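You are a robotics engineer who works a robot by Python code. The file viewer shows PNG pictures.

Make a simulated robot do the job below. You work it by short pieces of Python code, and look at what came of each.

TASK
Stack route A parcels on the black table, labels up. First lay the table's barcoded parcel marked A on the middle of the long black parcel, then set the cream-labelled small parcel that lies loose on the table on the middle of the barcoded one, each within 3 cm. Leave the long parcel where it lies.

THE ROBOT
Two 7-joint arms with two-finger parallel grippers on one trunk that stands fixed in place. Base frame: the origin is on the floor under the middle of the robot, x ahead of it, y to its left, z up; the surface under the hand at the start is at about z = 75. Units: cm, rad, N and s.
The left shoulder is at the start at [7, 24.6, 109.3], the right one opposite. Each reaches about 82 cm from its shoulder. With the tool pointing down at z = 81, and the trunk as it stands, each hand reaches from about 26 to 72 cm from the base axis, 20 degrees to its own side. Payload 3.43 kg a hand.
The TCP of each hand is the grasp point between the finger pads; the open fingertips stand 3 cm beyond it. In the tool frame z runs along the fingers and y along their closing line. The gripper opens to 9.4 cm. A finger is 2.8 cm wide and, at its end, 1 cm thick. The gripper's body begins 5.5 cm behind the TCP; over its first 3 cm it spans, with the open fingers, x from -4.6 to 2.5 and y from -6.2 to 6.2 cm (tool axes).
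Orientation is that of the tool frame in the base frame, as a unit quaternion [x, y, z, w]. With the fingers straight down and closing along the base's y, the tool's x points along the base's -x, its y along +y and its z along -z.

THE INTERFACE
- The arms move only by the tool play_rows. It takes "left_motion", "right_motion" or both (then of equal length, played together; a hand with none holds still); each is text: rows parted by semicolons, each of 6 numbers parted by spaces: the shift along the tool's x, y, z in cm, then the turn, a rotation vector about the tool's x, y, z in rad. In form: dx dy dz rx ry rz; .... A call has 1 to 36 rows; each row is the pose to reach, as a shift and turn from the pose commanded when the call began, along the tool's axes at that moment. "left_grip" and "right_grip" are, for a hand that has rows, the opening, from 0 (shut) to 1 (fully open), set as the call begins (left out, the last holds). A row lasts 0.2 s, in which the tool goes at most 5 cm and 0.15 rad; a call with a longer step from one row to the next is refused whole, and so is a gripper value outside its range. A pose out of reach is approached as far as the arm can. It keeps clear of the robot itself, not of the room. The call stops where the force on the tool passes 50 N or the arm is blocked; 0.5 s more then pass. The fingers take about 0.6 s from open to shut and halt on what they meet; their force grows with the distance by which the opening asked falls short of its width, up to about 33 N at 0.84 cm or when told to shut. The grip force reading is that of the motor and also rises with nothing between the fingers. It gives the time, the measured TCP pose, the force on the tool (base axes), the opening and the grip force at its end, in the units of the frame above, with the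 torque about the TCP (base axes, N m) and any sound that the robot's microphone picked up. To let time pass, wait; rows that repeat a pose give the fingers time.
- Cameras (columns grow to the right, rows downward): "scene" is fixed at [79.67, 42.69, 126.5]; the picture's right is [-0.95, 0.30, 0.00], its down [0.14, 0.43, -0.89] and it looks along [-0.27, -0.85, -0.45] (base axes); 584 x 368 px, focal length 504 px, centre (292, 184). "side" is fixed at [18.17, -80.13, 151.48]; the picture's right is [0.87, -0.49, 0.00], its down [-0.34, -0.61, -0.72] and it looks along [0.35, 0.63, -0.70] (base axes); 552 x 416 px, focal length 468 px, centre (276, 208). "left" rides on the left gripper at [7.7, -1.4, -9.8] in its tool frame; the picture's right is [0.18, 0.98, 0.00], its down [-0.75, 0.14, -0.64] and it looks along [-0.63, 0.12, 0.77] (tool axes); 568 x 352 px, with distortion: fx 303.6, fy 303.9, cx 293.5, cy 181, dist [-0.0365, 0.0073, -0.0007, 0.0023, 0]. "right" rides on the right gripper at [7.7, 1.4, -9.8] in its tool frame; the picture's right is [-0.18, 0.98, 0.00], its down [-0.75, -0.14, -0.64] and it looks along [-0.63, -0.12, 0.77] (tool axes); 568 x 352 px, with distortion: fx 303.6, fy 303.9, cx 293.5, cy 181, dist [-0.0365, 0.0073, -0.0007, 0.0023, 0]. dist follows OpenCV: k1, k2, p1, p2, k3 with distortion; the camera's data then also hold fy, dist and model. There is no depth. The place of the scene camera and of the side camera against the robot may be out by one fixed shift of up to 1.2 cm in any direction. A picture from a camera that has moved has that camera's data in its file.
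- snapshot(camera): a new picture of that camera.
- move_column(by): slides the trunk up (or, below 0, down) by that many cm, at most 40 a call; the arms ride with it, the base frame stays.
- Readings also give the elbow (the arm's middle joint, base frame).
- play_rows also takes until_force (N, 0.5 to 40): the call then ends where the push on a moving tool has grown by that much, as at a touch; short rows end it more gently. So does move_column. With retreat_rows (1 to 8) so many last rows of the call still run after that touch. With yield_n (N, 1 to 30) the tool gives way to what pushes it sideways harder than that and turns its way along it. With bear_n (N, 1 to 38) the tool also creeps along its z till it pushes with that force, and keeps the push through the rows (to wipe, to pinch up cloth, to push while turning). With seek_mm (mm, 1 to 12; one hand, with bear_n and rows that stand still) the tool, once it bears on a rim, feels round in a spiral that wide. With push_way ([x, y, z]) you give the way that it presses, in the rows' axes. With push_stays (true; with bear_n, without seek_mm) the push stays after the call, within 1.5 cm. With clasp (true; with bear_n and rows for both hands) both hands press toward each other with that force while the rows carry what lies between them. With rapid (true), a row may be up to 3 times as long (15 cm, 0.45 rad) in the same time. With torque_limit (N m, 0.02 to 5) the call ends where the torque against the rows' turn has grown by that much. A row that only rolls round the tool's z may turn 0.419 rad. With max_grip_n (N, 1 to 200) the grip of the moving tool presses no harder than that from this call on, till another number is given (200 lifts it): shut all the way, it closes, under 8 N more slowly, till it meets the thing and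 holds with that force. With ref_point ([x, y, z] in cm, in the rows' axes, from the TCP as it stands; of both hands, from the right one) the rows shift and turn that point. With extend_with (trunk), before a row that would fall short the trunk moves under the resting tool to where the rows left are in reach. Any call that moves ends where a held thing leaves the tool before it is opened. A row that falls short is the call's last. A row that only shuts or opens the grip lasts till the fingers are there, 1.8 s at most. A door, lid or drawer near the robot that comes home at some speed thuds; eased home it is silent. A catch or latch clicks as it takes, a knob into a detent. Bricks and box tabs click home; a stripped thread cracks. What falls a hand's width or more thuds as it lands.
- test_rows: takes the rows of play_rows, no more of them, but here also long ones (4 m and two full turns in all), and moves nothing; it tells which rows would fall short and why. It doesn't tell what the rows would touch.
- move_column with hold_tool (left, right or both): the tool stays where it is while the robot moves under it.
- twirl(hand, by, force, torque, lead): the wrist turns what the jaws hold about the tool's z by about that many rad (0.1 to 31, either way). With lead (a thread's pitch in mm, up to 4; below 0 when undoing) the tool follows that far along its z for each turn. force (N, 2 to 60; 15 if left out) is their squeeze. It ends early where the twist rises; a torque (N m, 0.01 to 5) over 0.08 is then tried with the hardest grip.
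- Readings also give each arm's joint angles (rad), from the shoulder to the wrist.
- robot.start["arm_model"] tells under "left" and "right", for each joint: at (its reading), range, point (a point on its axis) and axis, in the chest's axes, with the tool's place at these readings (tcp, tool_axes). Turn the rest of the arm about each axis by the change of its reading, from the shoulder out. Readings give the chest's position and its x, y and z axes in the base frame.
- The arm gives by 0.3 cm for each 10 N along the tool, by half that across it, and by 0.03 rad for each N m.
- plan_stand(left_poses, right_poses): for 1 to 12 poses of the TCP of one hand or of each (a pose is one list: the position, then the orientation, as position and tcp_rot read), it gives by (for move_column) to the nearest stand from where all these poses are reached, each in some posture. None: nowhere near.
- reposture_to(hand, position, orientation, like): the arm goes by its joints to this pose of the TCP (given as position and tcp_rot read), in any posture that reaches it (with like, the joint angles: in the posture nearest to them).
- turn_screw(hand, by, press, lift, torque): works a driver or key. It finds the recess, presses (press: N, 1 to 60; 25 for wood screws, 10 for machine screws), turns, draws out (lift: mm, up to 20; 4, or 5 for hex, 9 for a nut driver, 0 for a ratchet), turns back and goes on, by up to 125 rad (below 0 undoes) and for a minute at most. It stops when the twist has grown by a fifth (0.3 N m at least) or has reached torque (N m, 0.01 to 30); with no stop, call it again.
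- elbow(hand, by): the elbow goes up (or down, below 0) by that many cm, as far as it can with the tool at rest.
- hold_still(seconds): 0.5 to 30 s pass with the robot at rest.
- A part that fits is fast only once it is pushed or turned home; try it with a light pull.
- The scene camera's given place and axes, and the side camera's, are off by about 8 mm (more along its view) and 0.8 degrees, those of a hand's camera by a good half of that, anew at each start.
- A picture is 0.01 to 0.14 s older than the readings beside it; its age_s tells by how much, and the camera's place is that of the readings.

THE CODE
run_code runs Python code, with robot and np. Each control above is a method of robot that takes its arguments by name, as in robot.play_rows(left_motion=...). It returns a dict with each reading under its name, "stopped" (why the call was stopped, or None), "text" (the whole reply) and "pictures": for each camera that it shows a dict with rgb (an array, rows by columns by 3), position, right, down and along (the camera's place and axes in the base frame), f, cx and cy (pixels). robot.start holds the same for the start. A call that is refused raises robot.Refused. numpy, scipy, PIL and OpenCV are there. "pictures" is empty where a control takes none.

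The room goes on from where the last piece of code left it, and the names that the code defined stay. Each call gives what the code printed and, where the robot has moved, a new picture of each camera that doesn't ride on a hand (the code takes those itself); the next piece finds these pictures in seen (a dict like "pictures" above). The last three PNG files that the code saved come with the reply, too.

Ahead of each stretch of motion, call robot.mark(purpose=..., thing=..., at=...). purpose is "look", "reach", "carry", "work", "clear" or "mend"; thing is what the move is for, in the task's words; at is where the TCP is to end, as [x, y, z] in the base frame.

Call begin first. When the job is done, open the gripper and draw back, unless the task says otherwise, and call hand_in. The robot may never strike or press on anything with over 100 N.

Request:
begin()

```text
The code runs in /workdir/runs/start0.
clock: 0.0
left_position: [48.87, -0.69, 106.07]
left_tcp_rot: [0.001, 1.0, 0.0, 0.0]
left_contact_force: [0.6, -0.3, 0.9]
left_ft_torque: [-0.06, -0.02, 0.02]
left_finger_gap: 9.41
left_finger_force: 0.0
left_joint angles: [2.564, -0.038, 0.733, 1.419, 0.073, -1.508, 1.213]
left_elbow: [24.66, 21.33, 132.29]
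right_position: [34.89, -42.26, 103.89]
right_tcp_rot: [-0.001, 1.0, 0.001, -0.001]
right_contact_force: [0.2, 0.7, 0.6]
right_ft_torque: [0.01, 0.03, -0.02]
right_finger_gap: 9.4
right_finger_force: 0.1
right_joint angles: [2.32, 1.698, 1.293, 2.131, 0.613, 2.691, 2.487]
right_elbow: [6.59, -53.96, 108.05]
trunk travel left (down, up): [-67.3, 16.7]
chest position: [-0.02, 0.11, 109.4]
chest axes: [[1.0, -0.0002, -0.0001], [0.0002, 1.0, 0.0002], [0.0001, -0.0002, 1.0]]
at 0 s; pictures: scene, side
```

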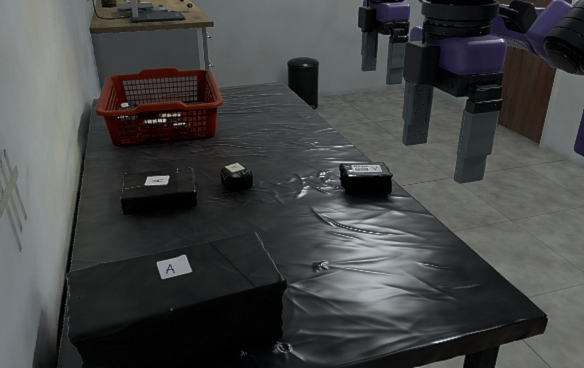

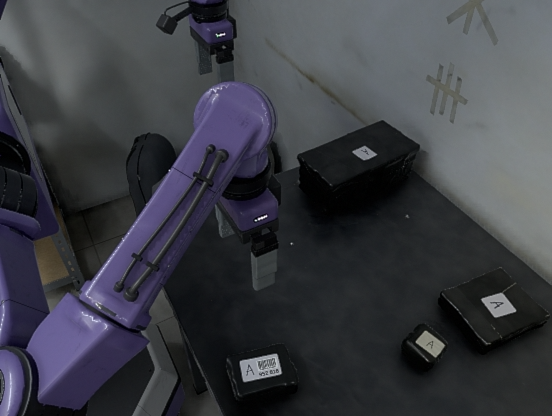

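```python
from PIL import Image
import cv2
print(robot.start.keys())
P={}
for c in ['scene','side','left','right']:
    r=robot.snapshot(camera=c)
    P[c]=r['pictures'][c]
    print(c,{k:v for k,v in P[c].items() if k!='rgb'})
def save(p,name,s=2,box=None,gamma=1.0):
    im=p['rgb'] if isinstance(p,dict) else p
    im=np.asarray(im).astype(np.uint8)
    if box: im=im[box[1]:box[3],box[0]:box[2]]
    im=(255*(im/255.)**gamma).astype(np.uint8)
    im=cv2.resize(im,None,fx=s,fy=s,interpolation=cv2.INTER_CUBIC)
    Image.fromarray(im).save(name)
save(P['scene'],'scene.png',3,gamma=0.6)
save(P['side'],'side.png',3,gamma=0.6)
save(np.vstack([P['left']['rgb'],P['right']['rgb']]),'hands.png',2,gamma=0.7)
print(robot.start['arm_model'])
```

```text
dict_keys(['stopped', 'text', 'clock', 'left_position', 'left_tcp_rot', 'left_contact_force', 'left_ft_torque', 'left_finger_gap', 'left_finger_force', 'left_joint angles', 'left_elbow', 'right_position', 'right_tcp_rot', 'right_contact_force', 'right_ft_torque', 'right_finger_gap', 'right_finger_force', 'right_joint angles', 'right_elbow', 'trunk travel left (down, up)', 'chest position', 'chest axes', 'pictures', 'arm_model'])
scene {'position': array([ 79.67,  42.69, 126.5 ]), 'right': array([-0.9529,  0.3033,  0.    ]), 'down': array([ 0.1354,  0.4255, -0.8948]), 'along': array([-0.2714, -0.8526, -0.4465]), 'f': 503.6, 'cx': 292.0, 'cy': 184.0, 'age_s': 0.088}
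side {'position': array([ 18.17, -80.13, 151.48]), 'right': array([ 0.8737, -0.4864,  0.    ]), 'down': array([-0.3388, -0.6085, -0.7176]), 'along': array([ 0.349 ,  0.627 , -0.6965]), 'f': 468.1, 'cx': 276.0, 'cy': 208.0, 'age_s': 0.094}
left {'position': array([ 41.18,  -2.08, 115.87]), 'right': array([-1.846e-01,  9.828e-01, -7.000e-04]), 'down': array([0.7533, 0.142 , 0.6423]), 'along': array([ 0.6313,  0.1181, -0.7665]), 'f': 303.6, 'cx': 293.5, 'cy': 181.0, 'fy': 303.9, 'dist': array([-0.0365,  0.0073, -0.0007,  0.0023,  0.    ]), 'model': 'radial', 'age_s': 0.085}
right {'position': array([ 27.16, -40.83, 113.62]), 'right': array([1.854e-01, 9.827e-01, 9.000e-04]), 'down': array([ 0.7524, -0.1426,  0.6431]), 'along': array([ 0.6321, -0.1186, -0.7658]), 'f': 303.6, 'cx': 293.5, 'cy': 181.0, 'fy': 303.9, 'dist': array([-0.0365,  0.0073, -0.0007,  0.0023,  0.    ]), 'model': 'radial', 'age_s': 0.093}
{'left': {'at': [2.56459, -0.0391, 0.73356, 1.41965, 0.074, -1.50849, 1.21318], 'range': [[-1.15192, 2.96706], [-0.40143, 2.56563], [-2.56563, 2.56563], [0.03491, 2.51327], [-2.86234, 2.86234], [-2.86234, 2.86234], [-3.00197, 3.00197]], 'point': [[6.99, 17.73, 0.0], [6.99, 24.65, 0.0], [11.72, 24.31, 7.28], [24.57, 21.54, 22.99], [33.21, 14.58, 22.46], [48.75, -0.6, 15.73], [48.76, -0.6, 10.23]], 'axis': [[0.0, -1.0, 0.0002], [-0.8382, 0.0001, 0.5454], [-0.545, 0.039, -0.8375], [0.5771, 0.7421, -0.341], [-0.6834, 0.6674, 0.296], [-0.8115, -0.3031, 0.4996], [-0.0008, 0.0004, 1.0]], 'slides': [False, False, False, False, False, False, False], 'tcp': [48.77, -0.61, -3.27], 'tool_axes': [[-1.0, -0.0003, -0.0008], [-0.0003, 1.0, -0.0004], [0.0008, -0.0004, -1.0]]}, 'right': {'at': [2.31902, 1.6989, 1.29329, 2.13122, 0.61279, 2.69182, 2.48675], 'range': [[-1.15192, 2.96706], [-0.40143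, 2.56563], [-2.56563, 2.56563], [0.03491, 2.51327], [-2.86234, 2.86234], [-2.86234, 2.86234], [-3.00197, 3.00197]], 'point': [[6.99, -17.68, 0.01], [6.99, -24.61, 0.01], [6.17, -33.22, -0.74], [6.9, -53.69, -1.17], [16.62, -51.84, 3.88], [34.81, -42.22, 13.57], [34.82, -42.21, 8.07]], 'axis': [[0.0, -1.0, 0.0002], [0.6805, -0.0002, -0.7328], [-0.0936, -0.9918, -0.0867], [-0.4553, -0.0348, 0.8896], [0.7997, 0.4232, 0.4259], [0.5276, 0.6873, -0.4993], [0.0005, 0.001, -1.0]], 'slides': [False, False, False, False, False, False, False], 'tcp': [34.82, -42.2, -5.43], 'tool_axes': [[-1.0, 0.0, -0.0005], [0.0, 1.0, 0.001], [0.0005, 0.001, -1.0]]}}
at 0 s; pictures: scene.png, side.png, hands.png
```

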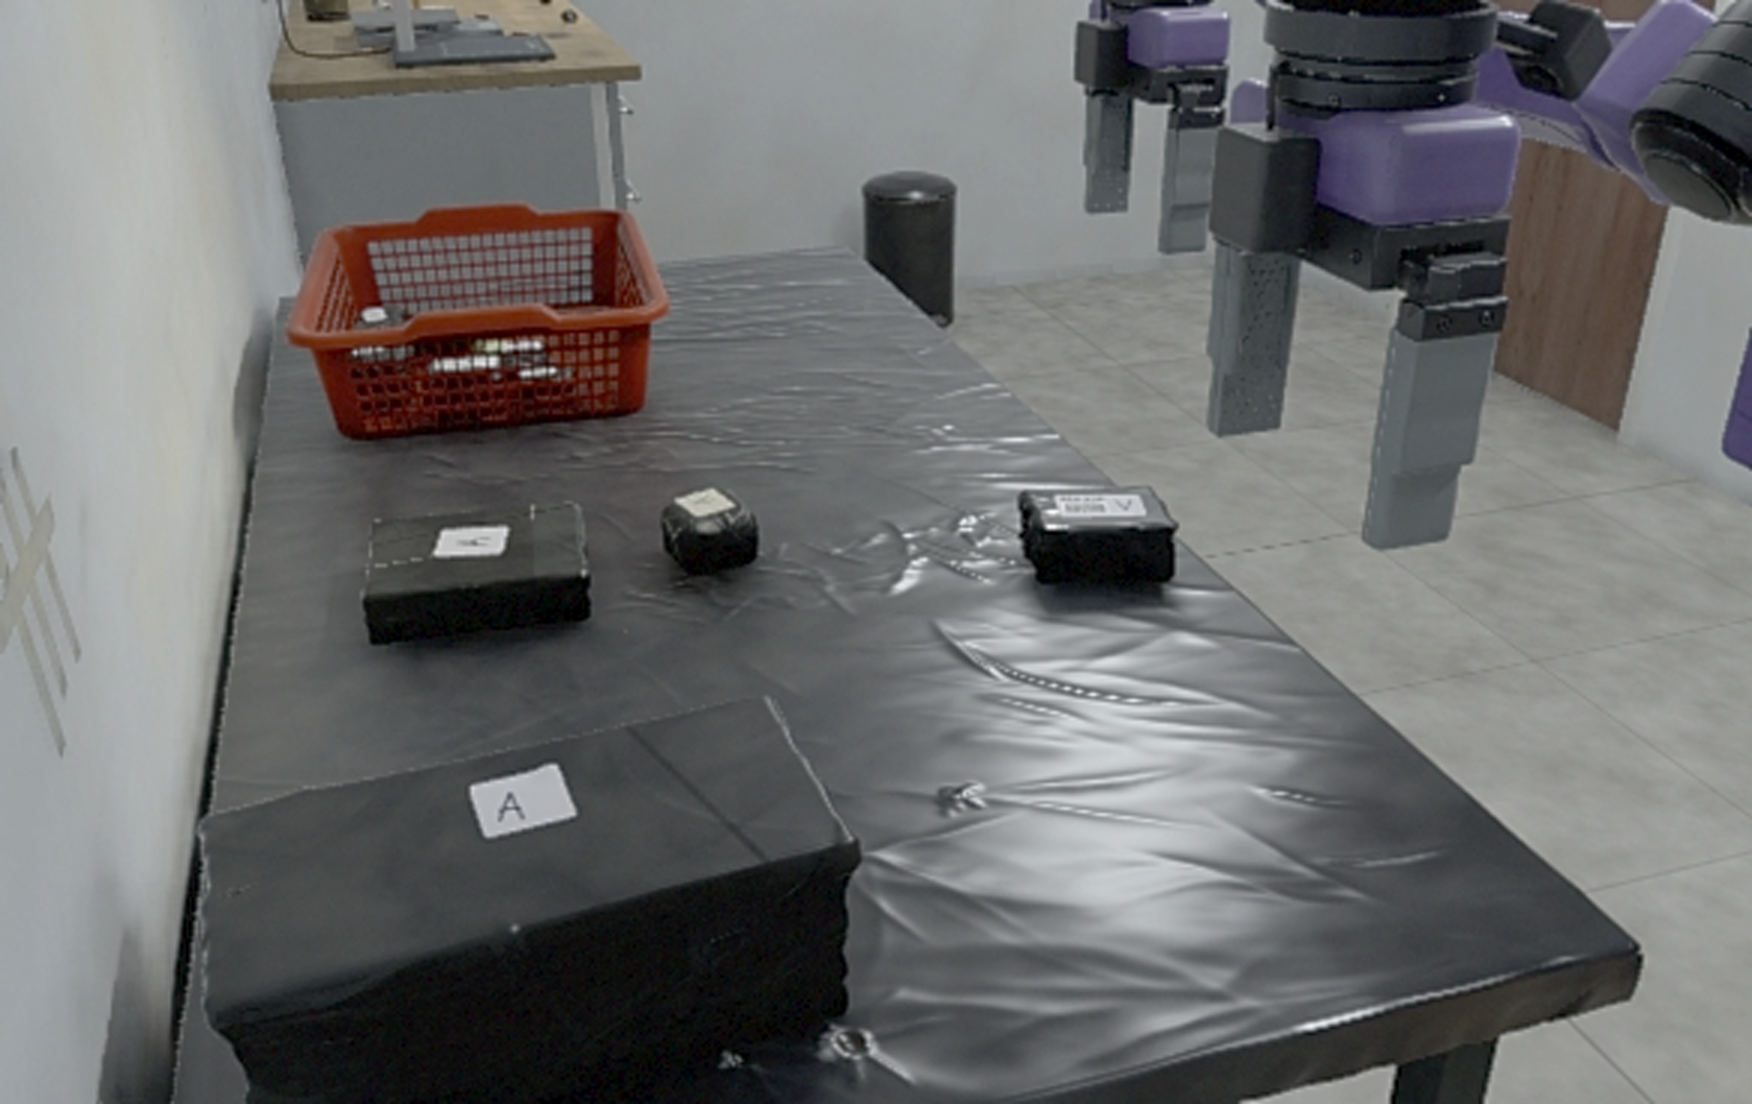

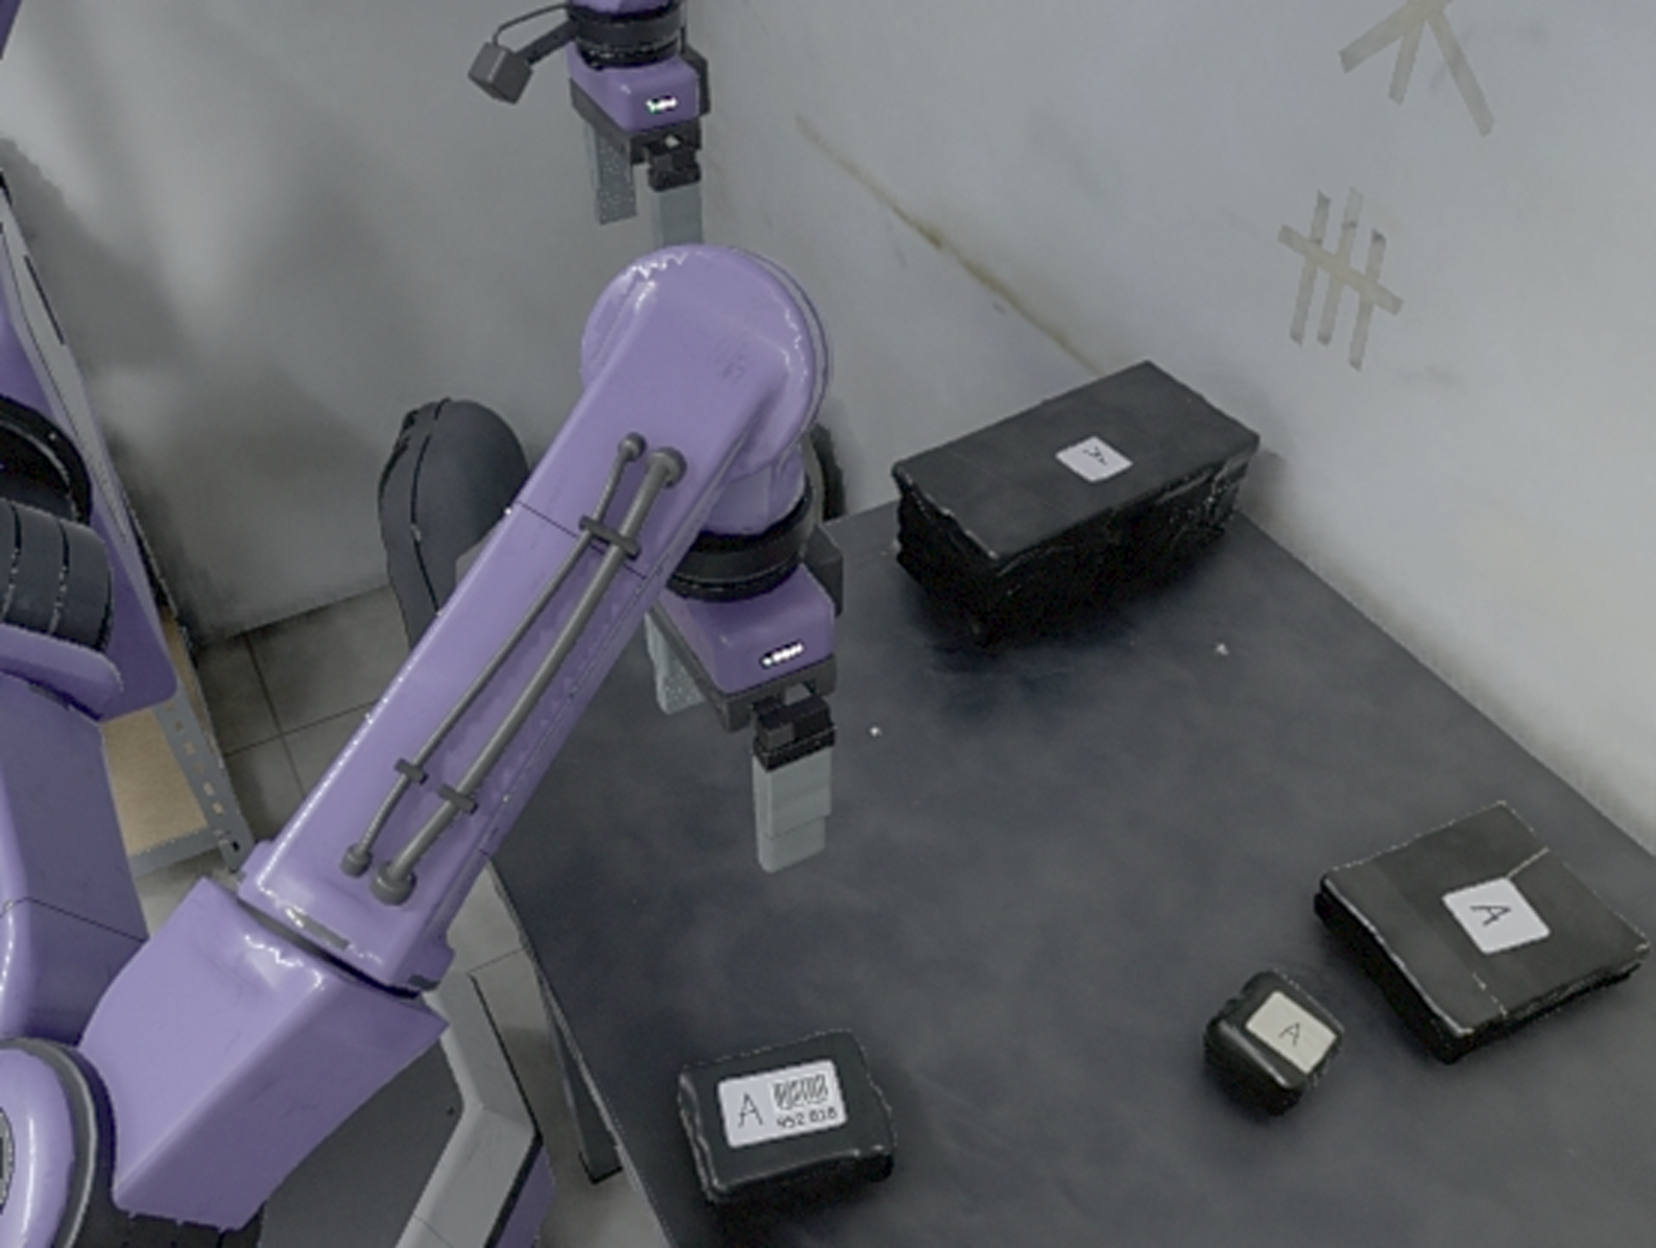

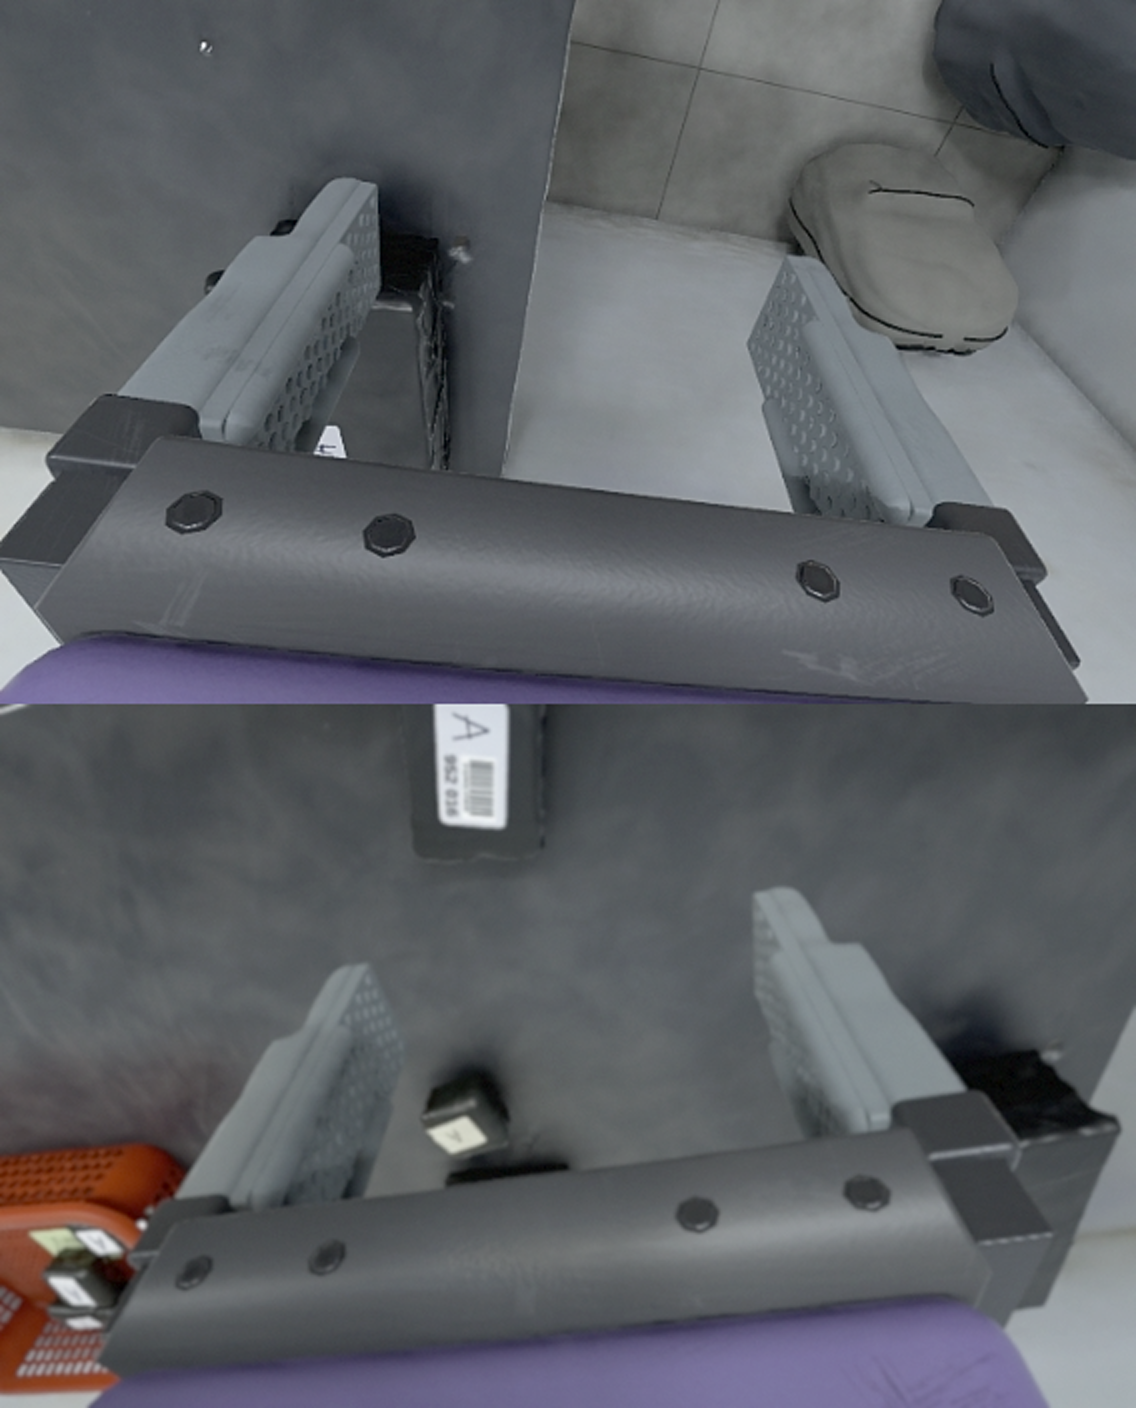

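```python
def crop(p,box,s,gamma=0.6,step=10):
    im=np.asarray(p['rgb']).astype(np.uint8)[box[1]:box[3],box[0]:box[2]]
    im=(255*(im/255.)**gamma).astype(np.uint8)
    im=cv2.resize(im,None,fx=s,fy=s,interpolation=cv2.INTER_CUBIC).copy()
    for x in range((box[0]//step+1)*step,box[2],step):
        X=int((x-box[0]+0.5)*s); cv2.line(im,(X,0),(X,8),(255,255,0),1); cv2.putText(im,str(x),(X-12,20),0,0.4,(255,255,0),1)
        for y in range((box[1]//step+1)*step,box[3],step):
            Y=int((y-box[1]+0.5)*s); cv2.circle(im,(X,Y),1,(255,255,0),-1)
    for y in range((box[1]//step+1)*step,box[3],step):
        Y=int((y-box[1]+0.5)*s); cv2.line(im,(0,Y),(8,Y),(255,255,0),1); cv2.putText(im,str(y),(10,Y+4),0,0.4,(255,255,0),1)
    return im
def mont(ims,name,axis=1):
    if axis==1:
        h=max(i.shape[0] for i in ims)
        Image.fromarray(np.hstack([np.pad(i,((0,h-i.shape[0]),(0,4),(0,0))) for i in ims])).save(name)
    else:
        w=max(i.shape[1] for i in ims)
        Image.fromarray(np.vstack([np.pad(i,((0,4),(0,w-i.shape[1]),(0,0))) for i in ims])).save(name)
mont([crop(P['scene'],(330,150,400,205),10),crop(P['side'],(220,335,305,410),10)],'a.png')
mont([crop(P['scene'],(210,150,265,200),10),crop(P['side'],(395,315,455,380),10),crop(P['right'],(205,175,262,235),10)],'b.png')
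mont([crop(P['scene'],(55,220,305,368),5),crop(P['side'],(285,110,435,225),7)],'c.png',0)
```

```text
at 0 s; pictures: a.png, b.png, c.png
```

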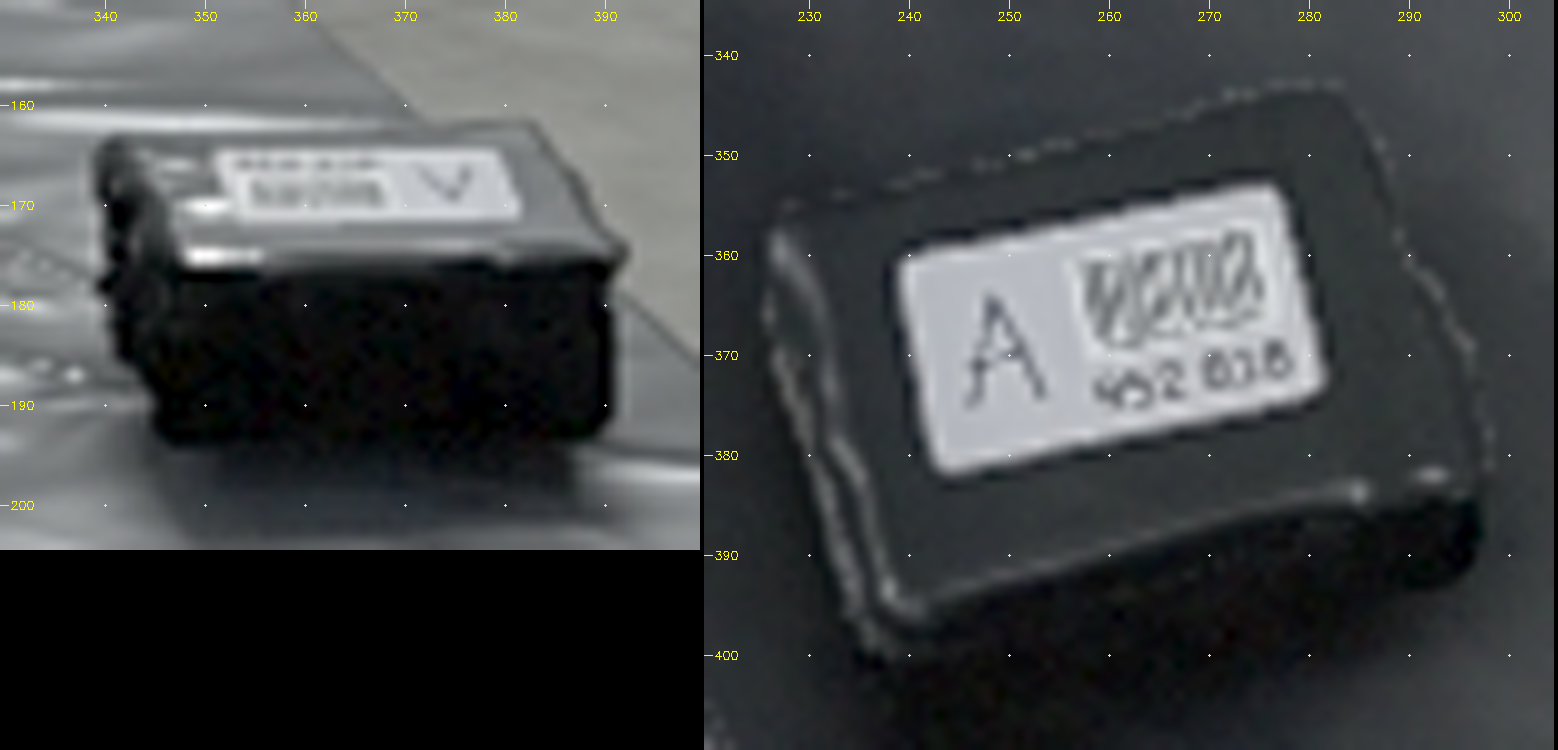

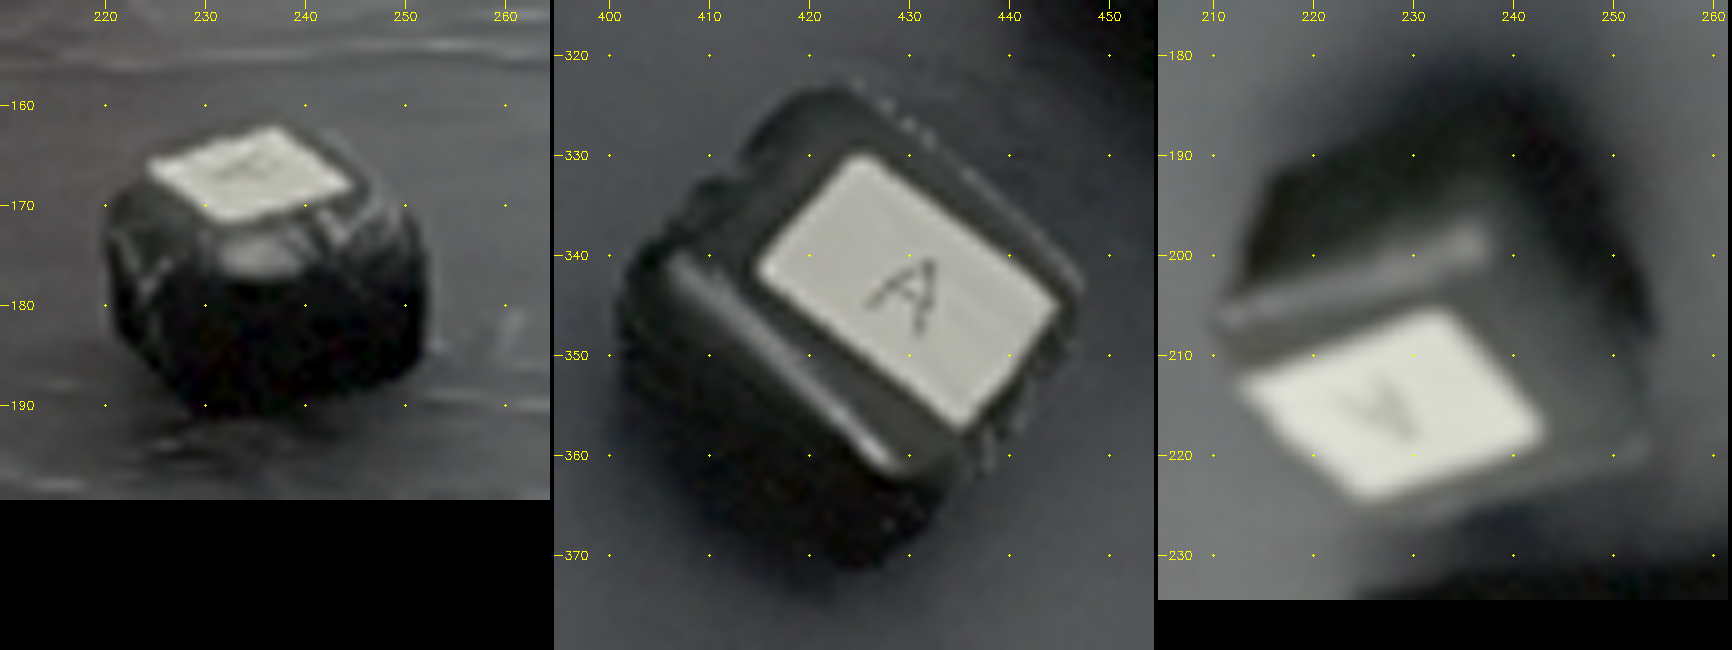

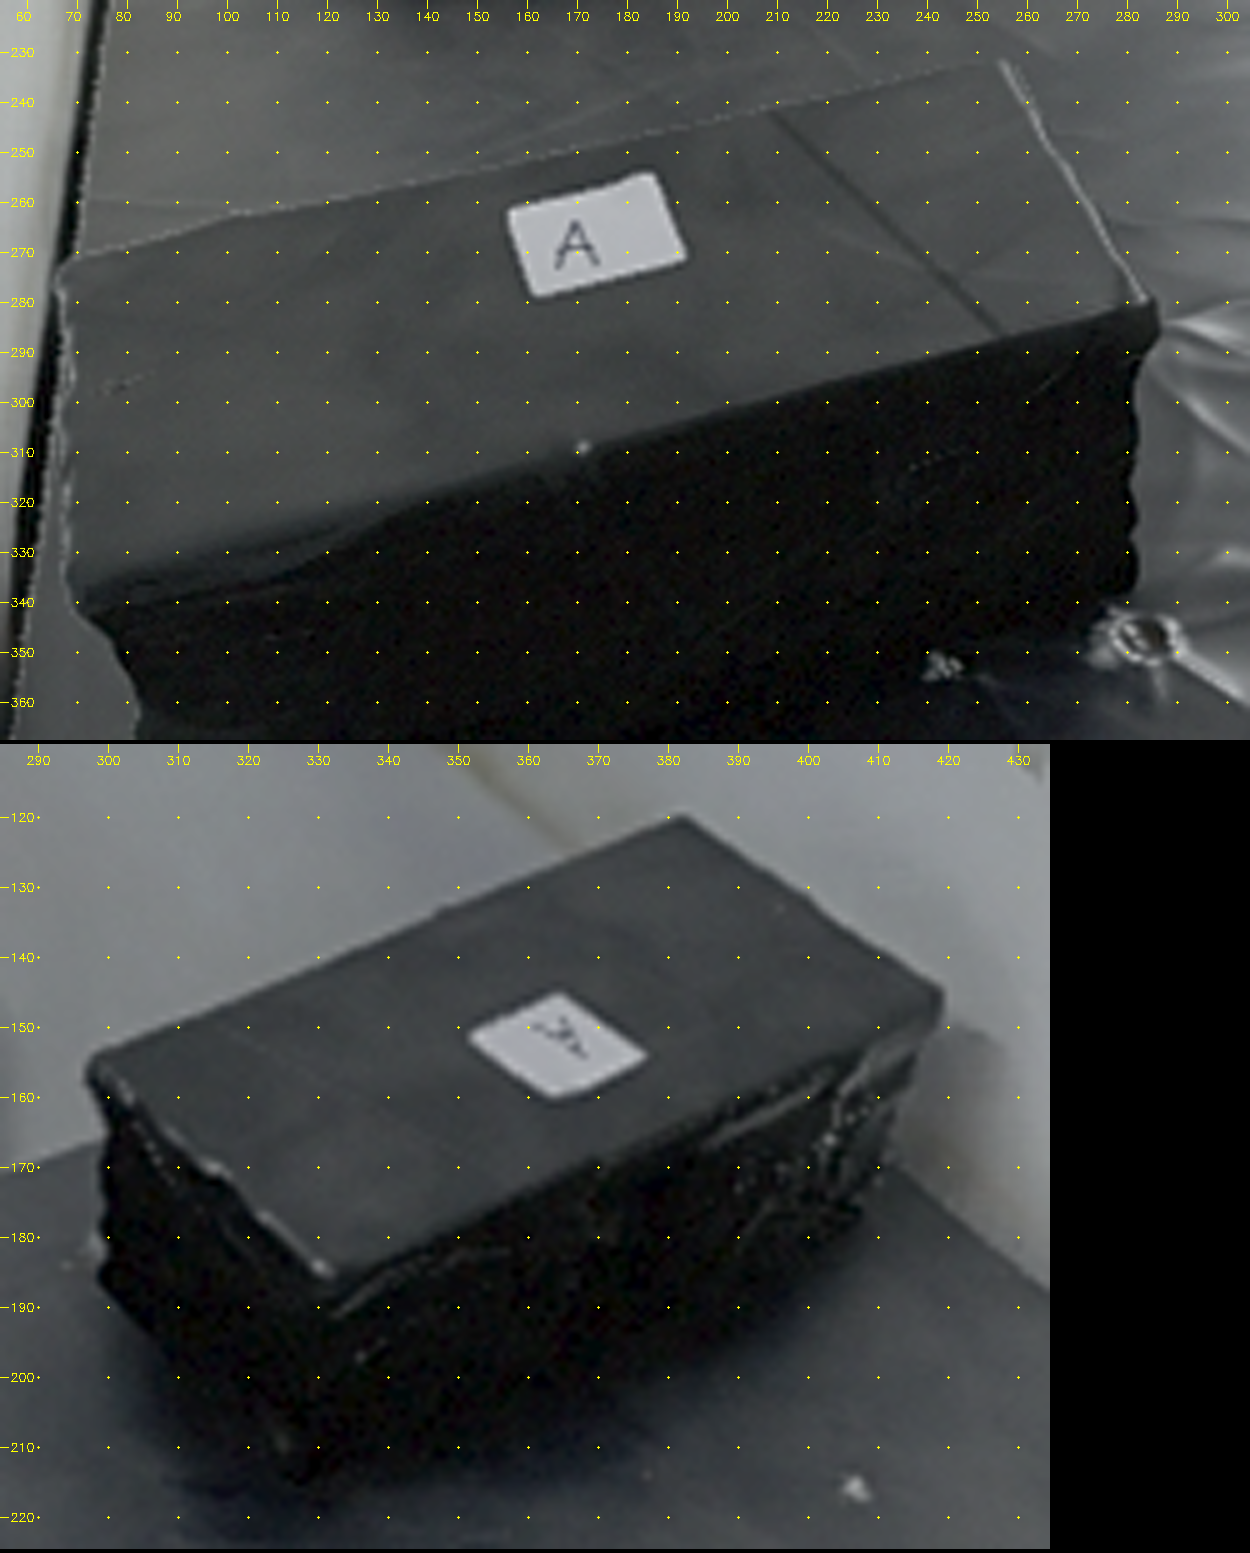

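```python
from scipy.spatial.transform import Rotation as Rot
def ray(p,uv):
    u,v=uv
    if 'dist' in p:
        K=np.array([[p['f'],0,p['cx']],[0,p['fy'],p['cy']],[0,0,1]])
        x,y=cv2.undistortPoints(np.array([[[u,v]]],float),K,np.array(p['dist']))[0,0]
    else:
        x,y=(u-p['cx'])/p['f'],(v-p['cy'])/p['f']
    d=np.array(p['right'])*x+np.array(p['down'])*y+np.array(p['along'])
    return np.array(p['position'],float),d/np.linalg.norm(d)
def proj(p,X):
    d=np.array(X,float)-p['position']
    c=np.array([d@p['right'],d@p['down'],d@p['along']])
    if 'dist' in p:
        K=np.array([[p['f'],0,p['cx']],[0,p['fy'],p['cy']],[0,0,1]])
        return cv2.projectPoints(c[None],np.zeros(3),np.zeros(3),K,np.array(p['dist']))[0][0,0]
    return np.array([p['cx']+p['f']*c[0]/c[2],p['cy']+p['f']*c[1]/c[2]])
def tri(*obs):
    A=np.zeros((3,3));b=np.zeros(3);R=[]
    for p,uv in obs:
        o,d=ray(p,uv);M=np.eye(3)-np.outer(d,d);A+=M;b+=M@o;R.append((o,M))
    X=np.linalg.solve(A,b)
    return X.round(2),[round(float(np.linalg.norm(M@(X-o))),2) for o,M in R]
def onz(p,uv,z):
    o,d=ray(p,uv);return (o+d*(z-o[2])/d[2]).round(2)
S,D,L,Rr=P['scene'],P['side'],P['left'],P['right']
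corr={
'bl1':((382,171.3),(238.5,360)),'bl2':((379,164.3),(243,382.5)),'bl3':((351,164.5),(282.3,374)),'bl4':((353.5,171.6),(277,352.5)),
'sl1':((245,168),(425,329.3)),'sl2':((237,162),(414.5,341.5)),'sl3':((224,166),(435.3,358)),'sl4':((231.5,172),(445.3,345)),
'sl1b':((231.5,172),(425,329.3)),'sl2b':((245,168),(414.5,341.5)),'sl3b':((237,162),(435.3,358)),'sl4b':((224,166),(445.3,345)),
'll1':((155.8,261.3),(377.3,154)),'ll2':((185,253.6),(363.5,160.7)),'ll3':((192.3,271.3),(351,151.3)),'ll4':((161.3,279.5),(364.5,144.7)),
'lc1':((255,231),(331,186)),'lc2':((285,281),(297,155)),'lc3':((68,338),(382,119.5)),'lc4':((66,273),(419.5,145)),
}
for k,(a,b) in corr.items(): print(k,tri((S,a),(D,b)))
def tool(hand,r):
    return np.array(r[hand+'_position']),Rot.from_quat(r[hand+'_tcp_rot'])
ims=[]
def cropm(p,box,s,pts,gamma=0.6):
    im=crop(p,box,s,gamma)
    for X in pts:
        u,v=proj(p,X); cv2.circle(im,(int((u-box[0]+.5)*s),int((v-box[1]+.5)*s)),3,(255,0,0),-1)
    return im
pts=[]
for h in ['left','right']:
    t,R=tool(h,robot.start)
    for sy in(-1,1):
        for x in(-1.4,1.4):
            for y in (4.7,5.7): pts.append(t+R.apply([x,sy*y,3]))
mont([cropm(S,(350,50,500,200),6,pts),cropm(D,(190,50,250,100),7,pts),cropm(D,(205,210,290,300),7,pts)],'a.png')
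mont([cropm(Rr,(150,0,450,170),5,pts[8:],0.8)],'b.png')
mont([cropm(L,(80,0,450,250),4,pts[:8],0.8)],'c.png')
```

```text
bl1 (array([ 31.3 , -44.61,  80.71]), [0.3, 0.3])
bl2 (array([ 30.23, -48.31,  80.62]), [0.24, 0.24])
bl3 (array([ 36.26, -50.06,  80.63]), [0.18, 0.18])
bl4 (array([ 37.31, -46.41,  80.68]), [0.16, 0.16])
sl1 (array([ 60.09, -54.94,  81.35]), [0.87, 0.87])
sl2 (array([ 59.46, -56.27,  81.21]), [1.35, 1.35])
sl3 (array([ 61.76, -59.59,  79.06]), [1.43, 1.43])
sl4 (array([ 62.4 , -58.2 ,  79.25]), [0.78, 0.78])
sl1b (array([ 62.04, -54.8 ,  80.24]), [0.3, 0.3])
sl2b (array([ 58.83, -55.76,  80.32]), [0.3, 0.3])
sl3b (array([ 59.81, -59.7 ,  80.23]), [0.26, 0.26])
sl4b (array([ 62.99, -58.69,  80.12]), [0.25, 0.25])
ll1 (array([ 79.94, -17.09,  86.16]), [0.27, 0.27])
ll2 (array([ 75.81, -17.59,  86.21]), [0.38, 0.38])
ll3 (array([ 75.41, -13.33,  86.11]), [0.34, 0.34])
ll4 (array([ 79.55, -12.79,  86.13]), [0.27, 0.27])
lc1 (array([ 64.89, -20.96,  85.89]), [0.41, 0.41])
lc2 (array([64.1 , -8.16, 85.72]), [0.33, 0.33])
lc3 (array([90.4 , -5.76, 85.57]), [0.31, 0.31])
lc4 (array([ 91.46, -18.57,  85.64]), [0.41, 0.41])
at 0 s; pictures: a.png, b.png, c.png
```

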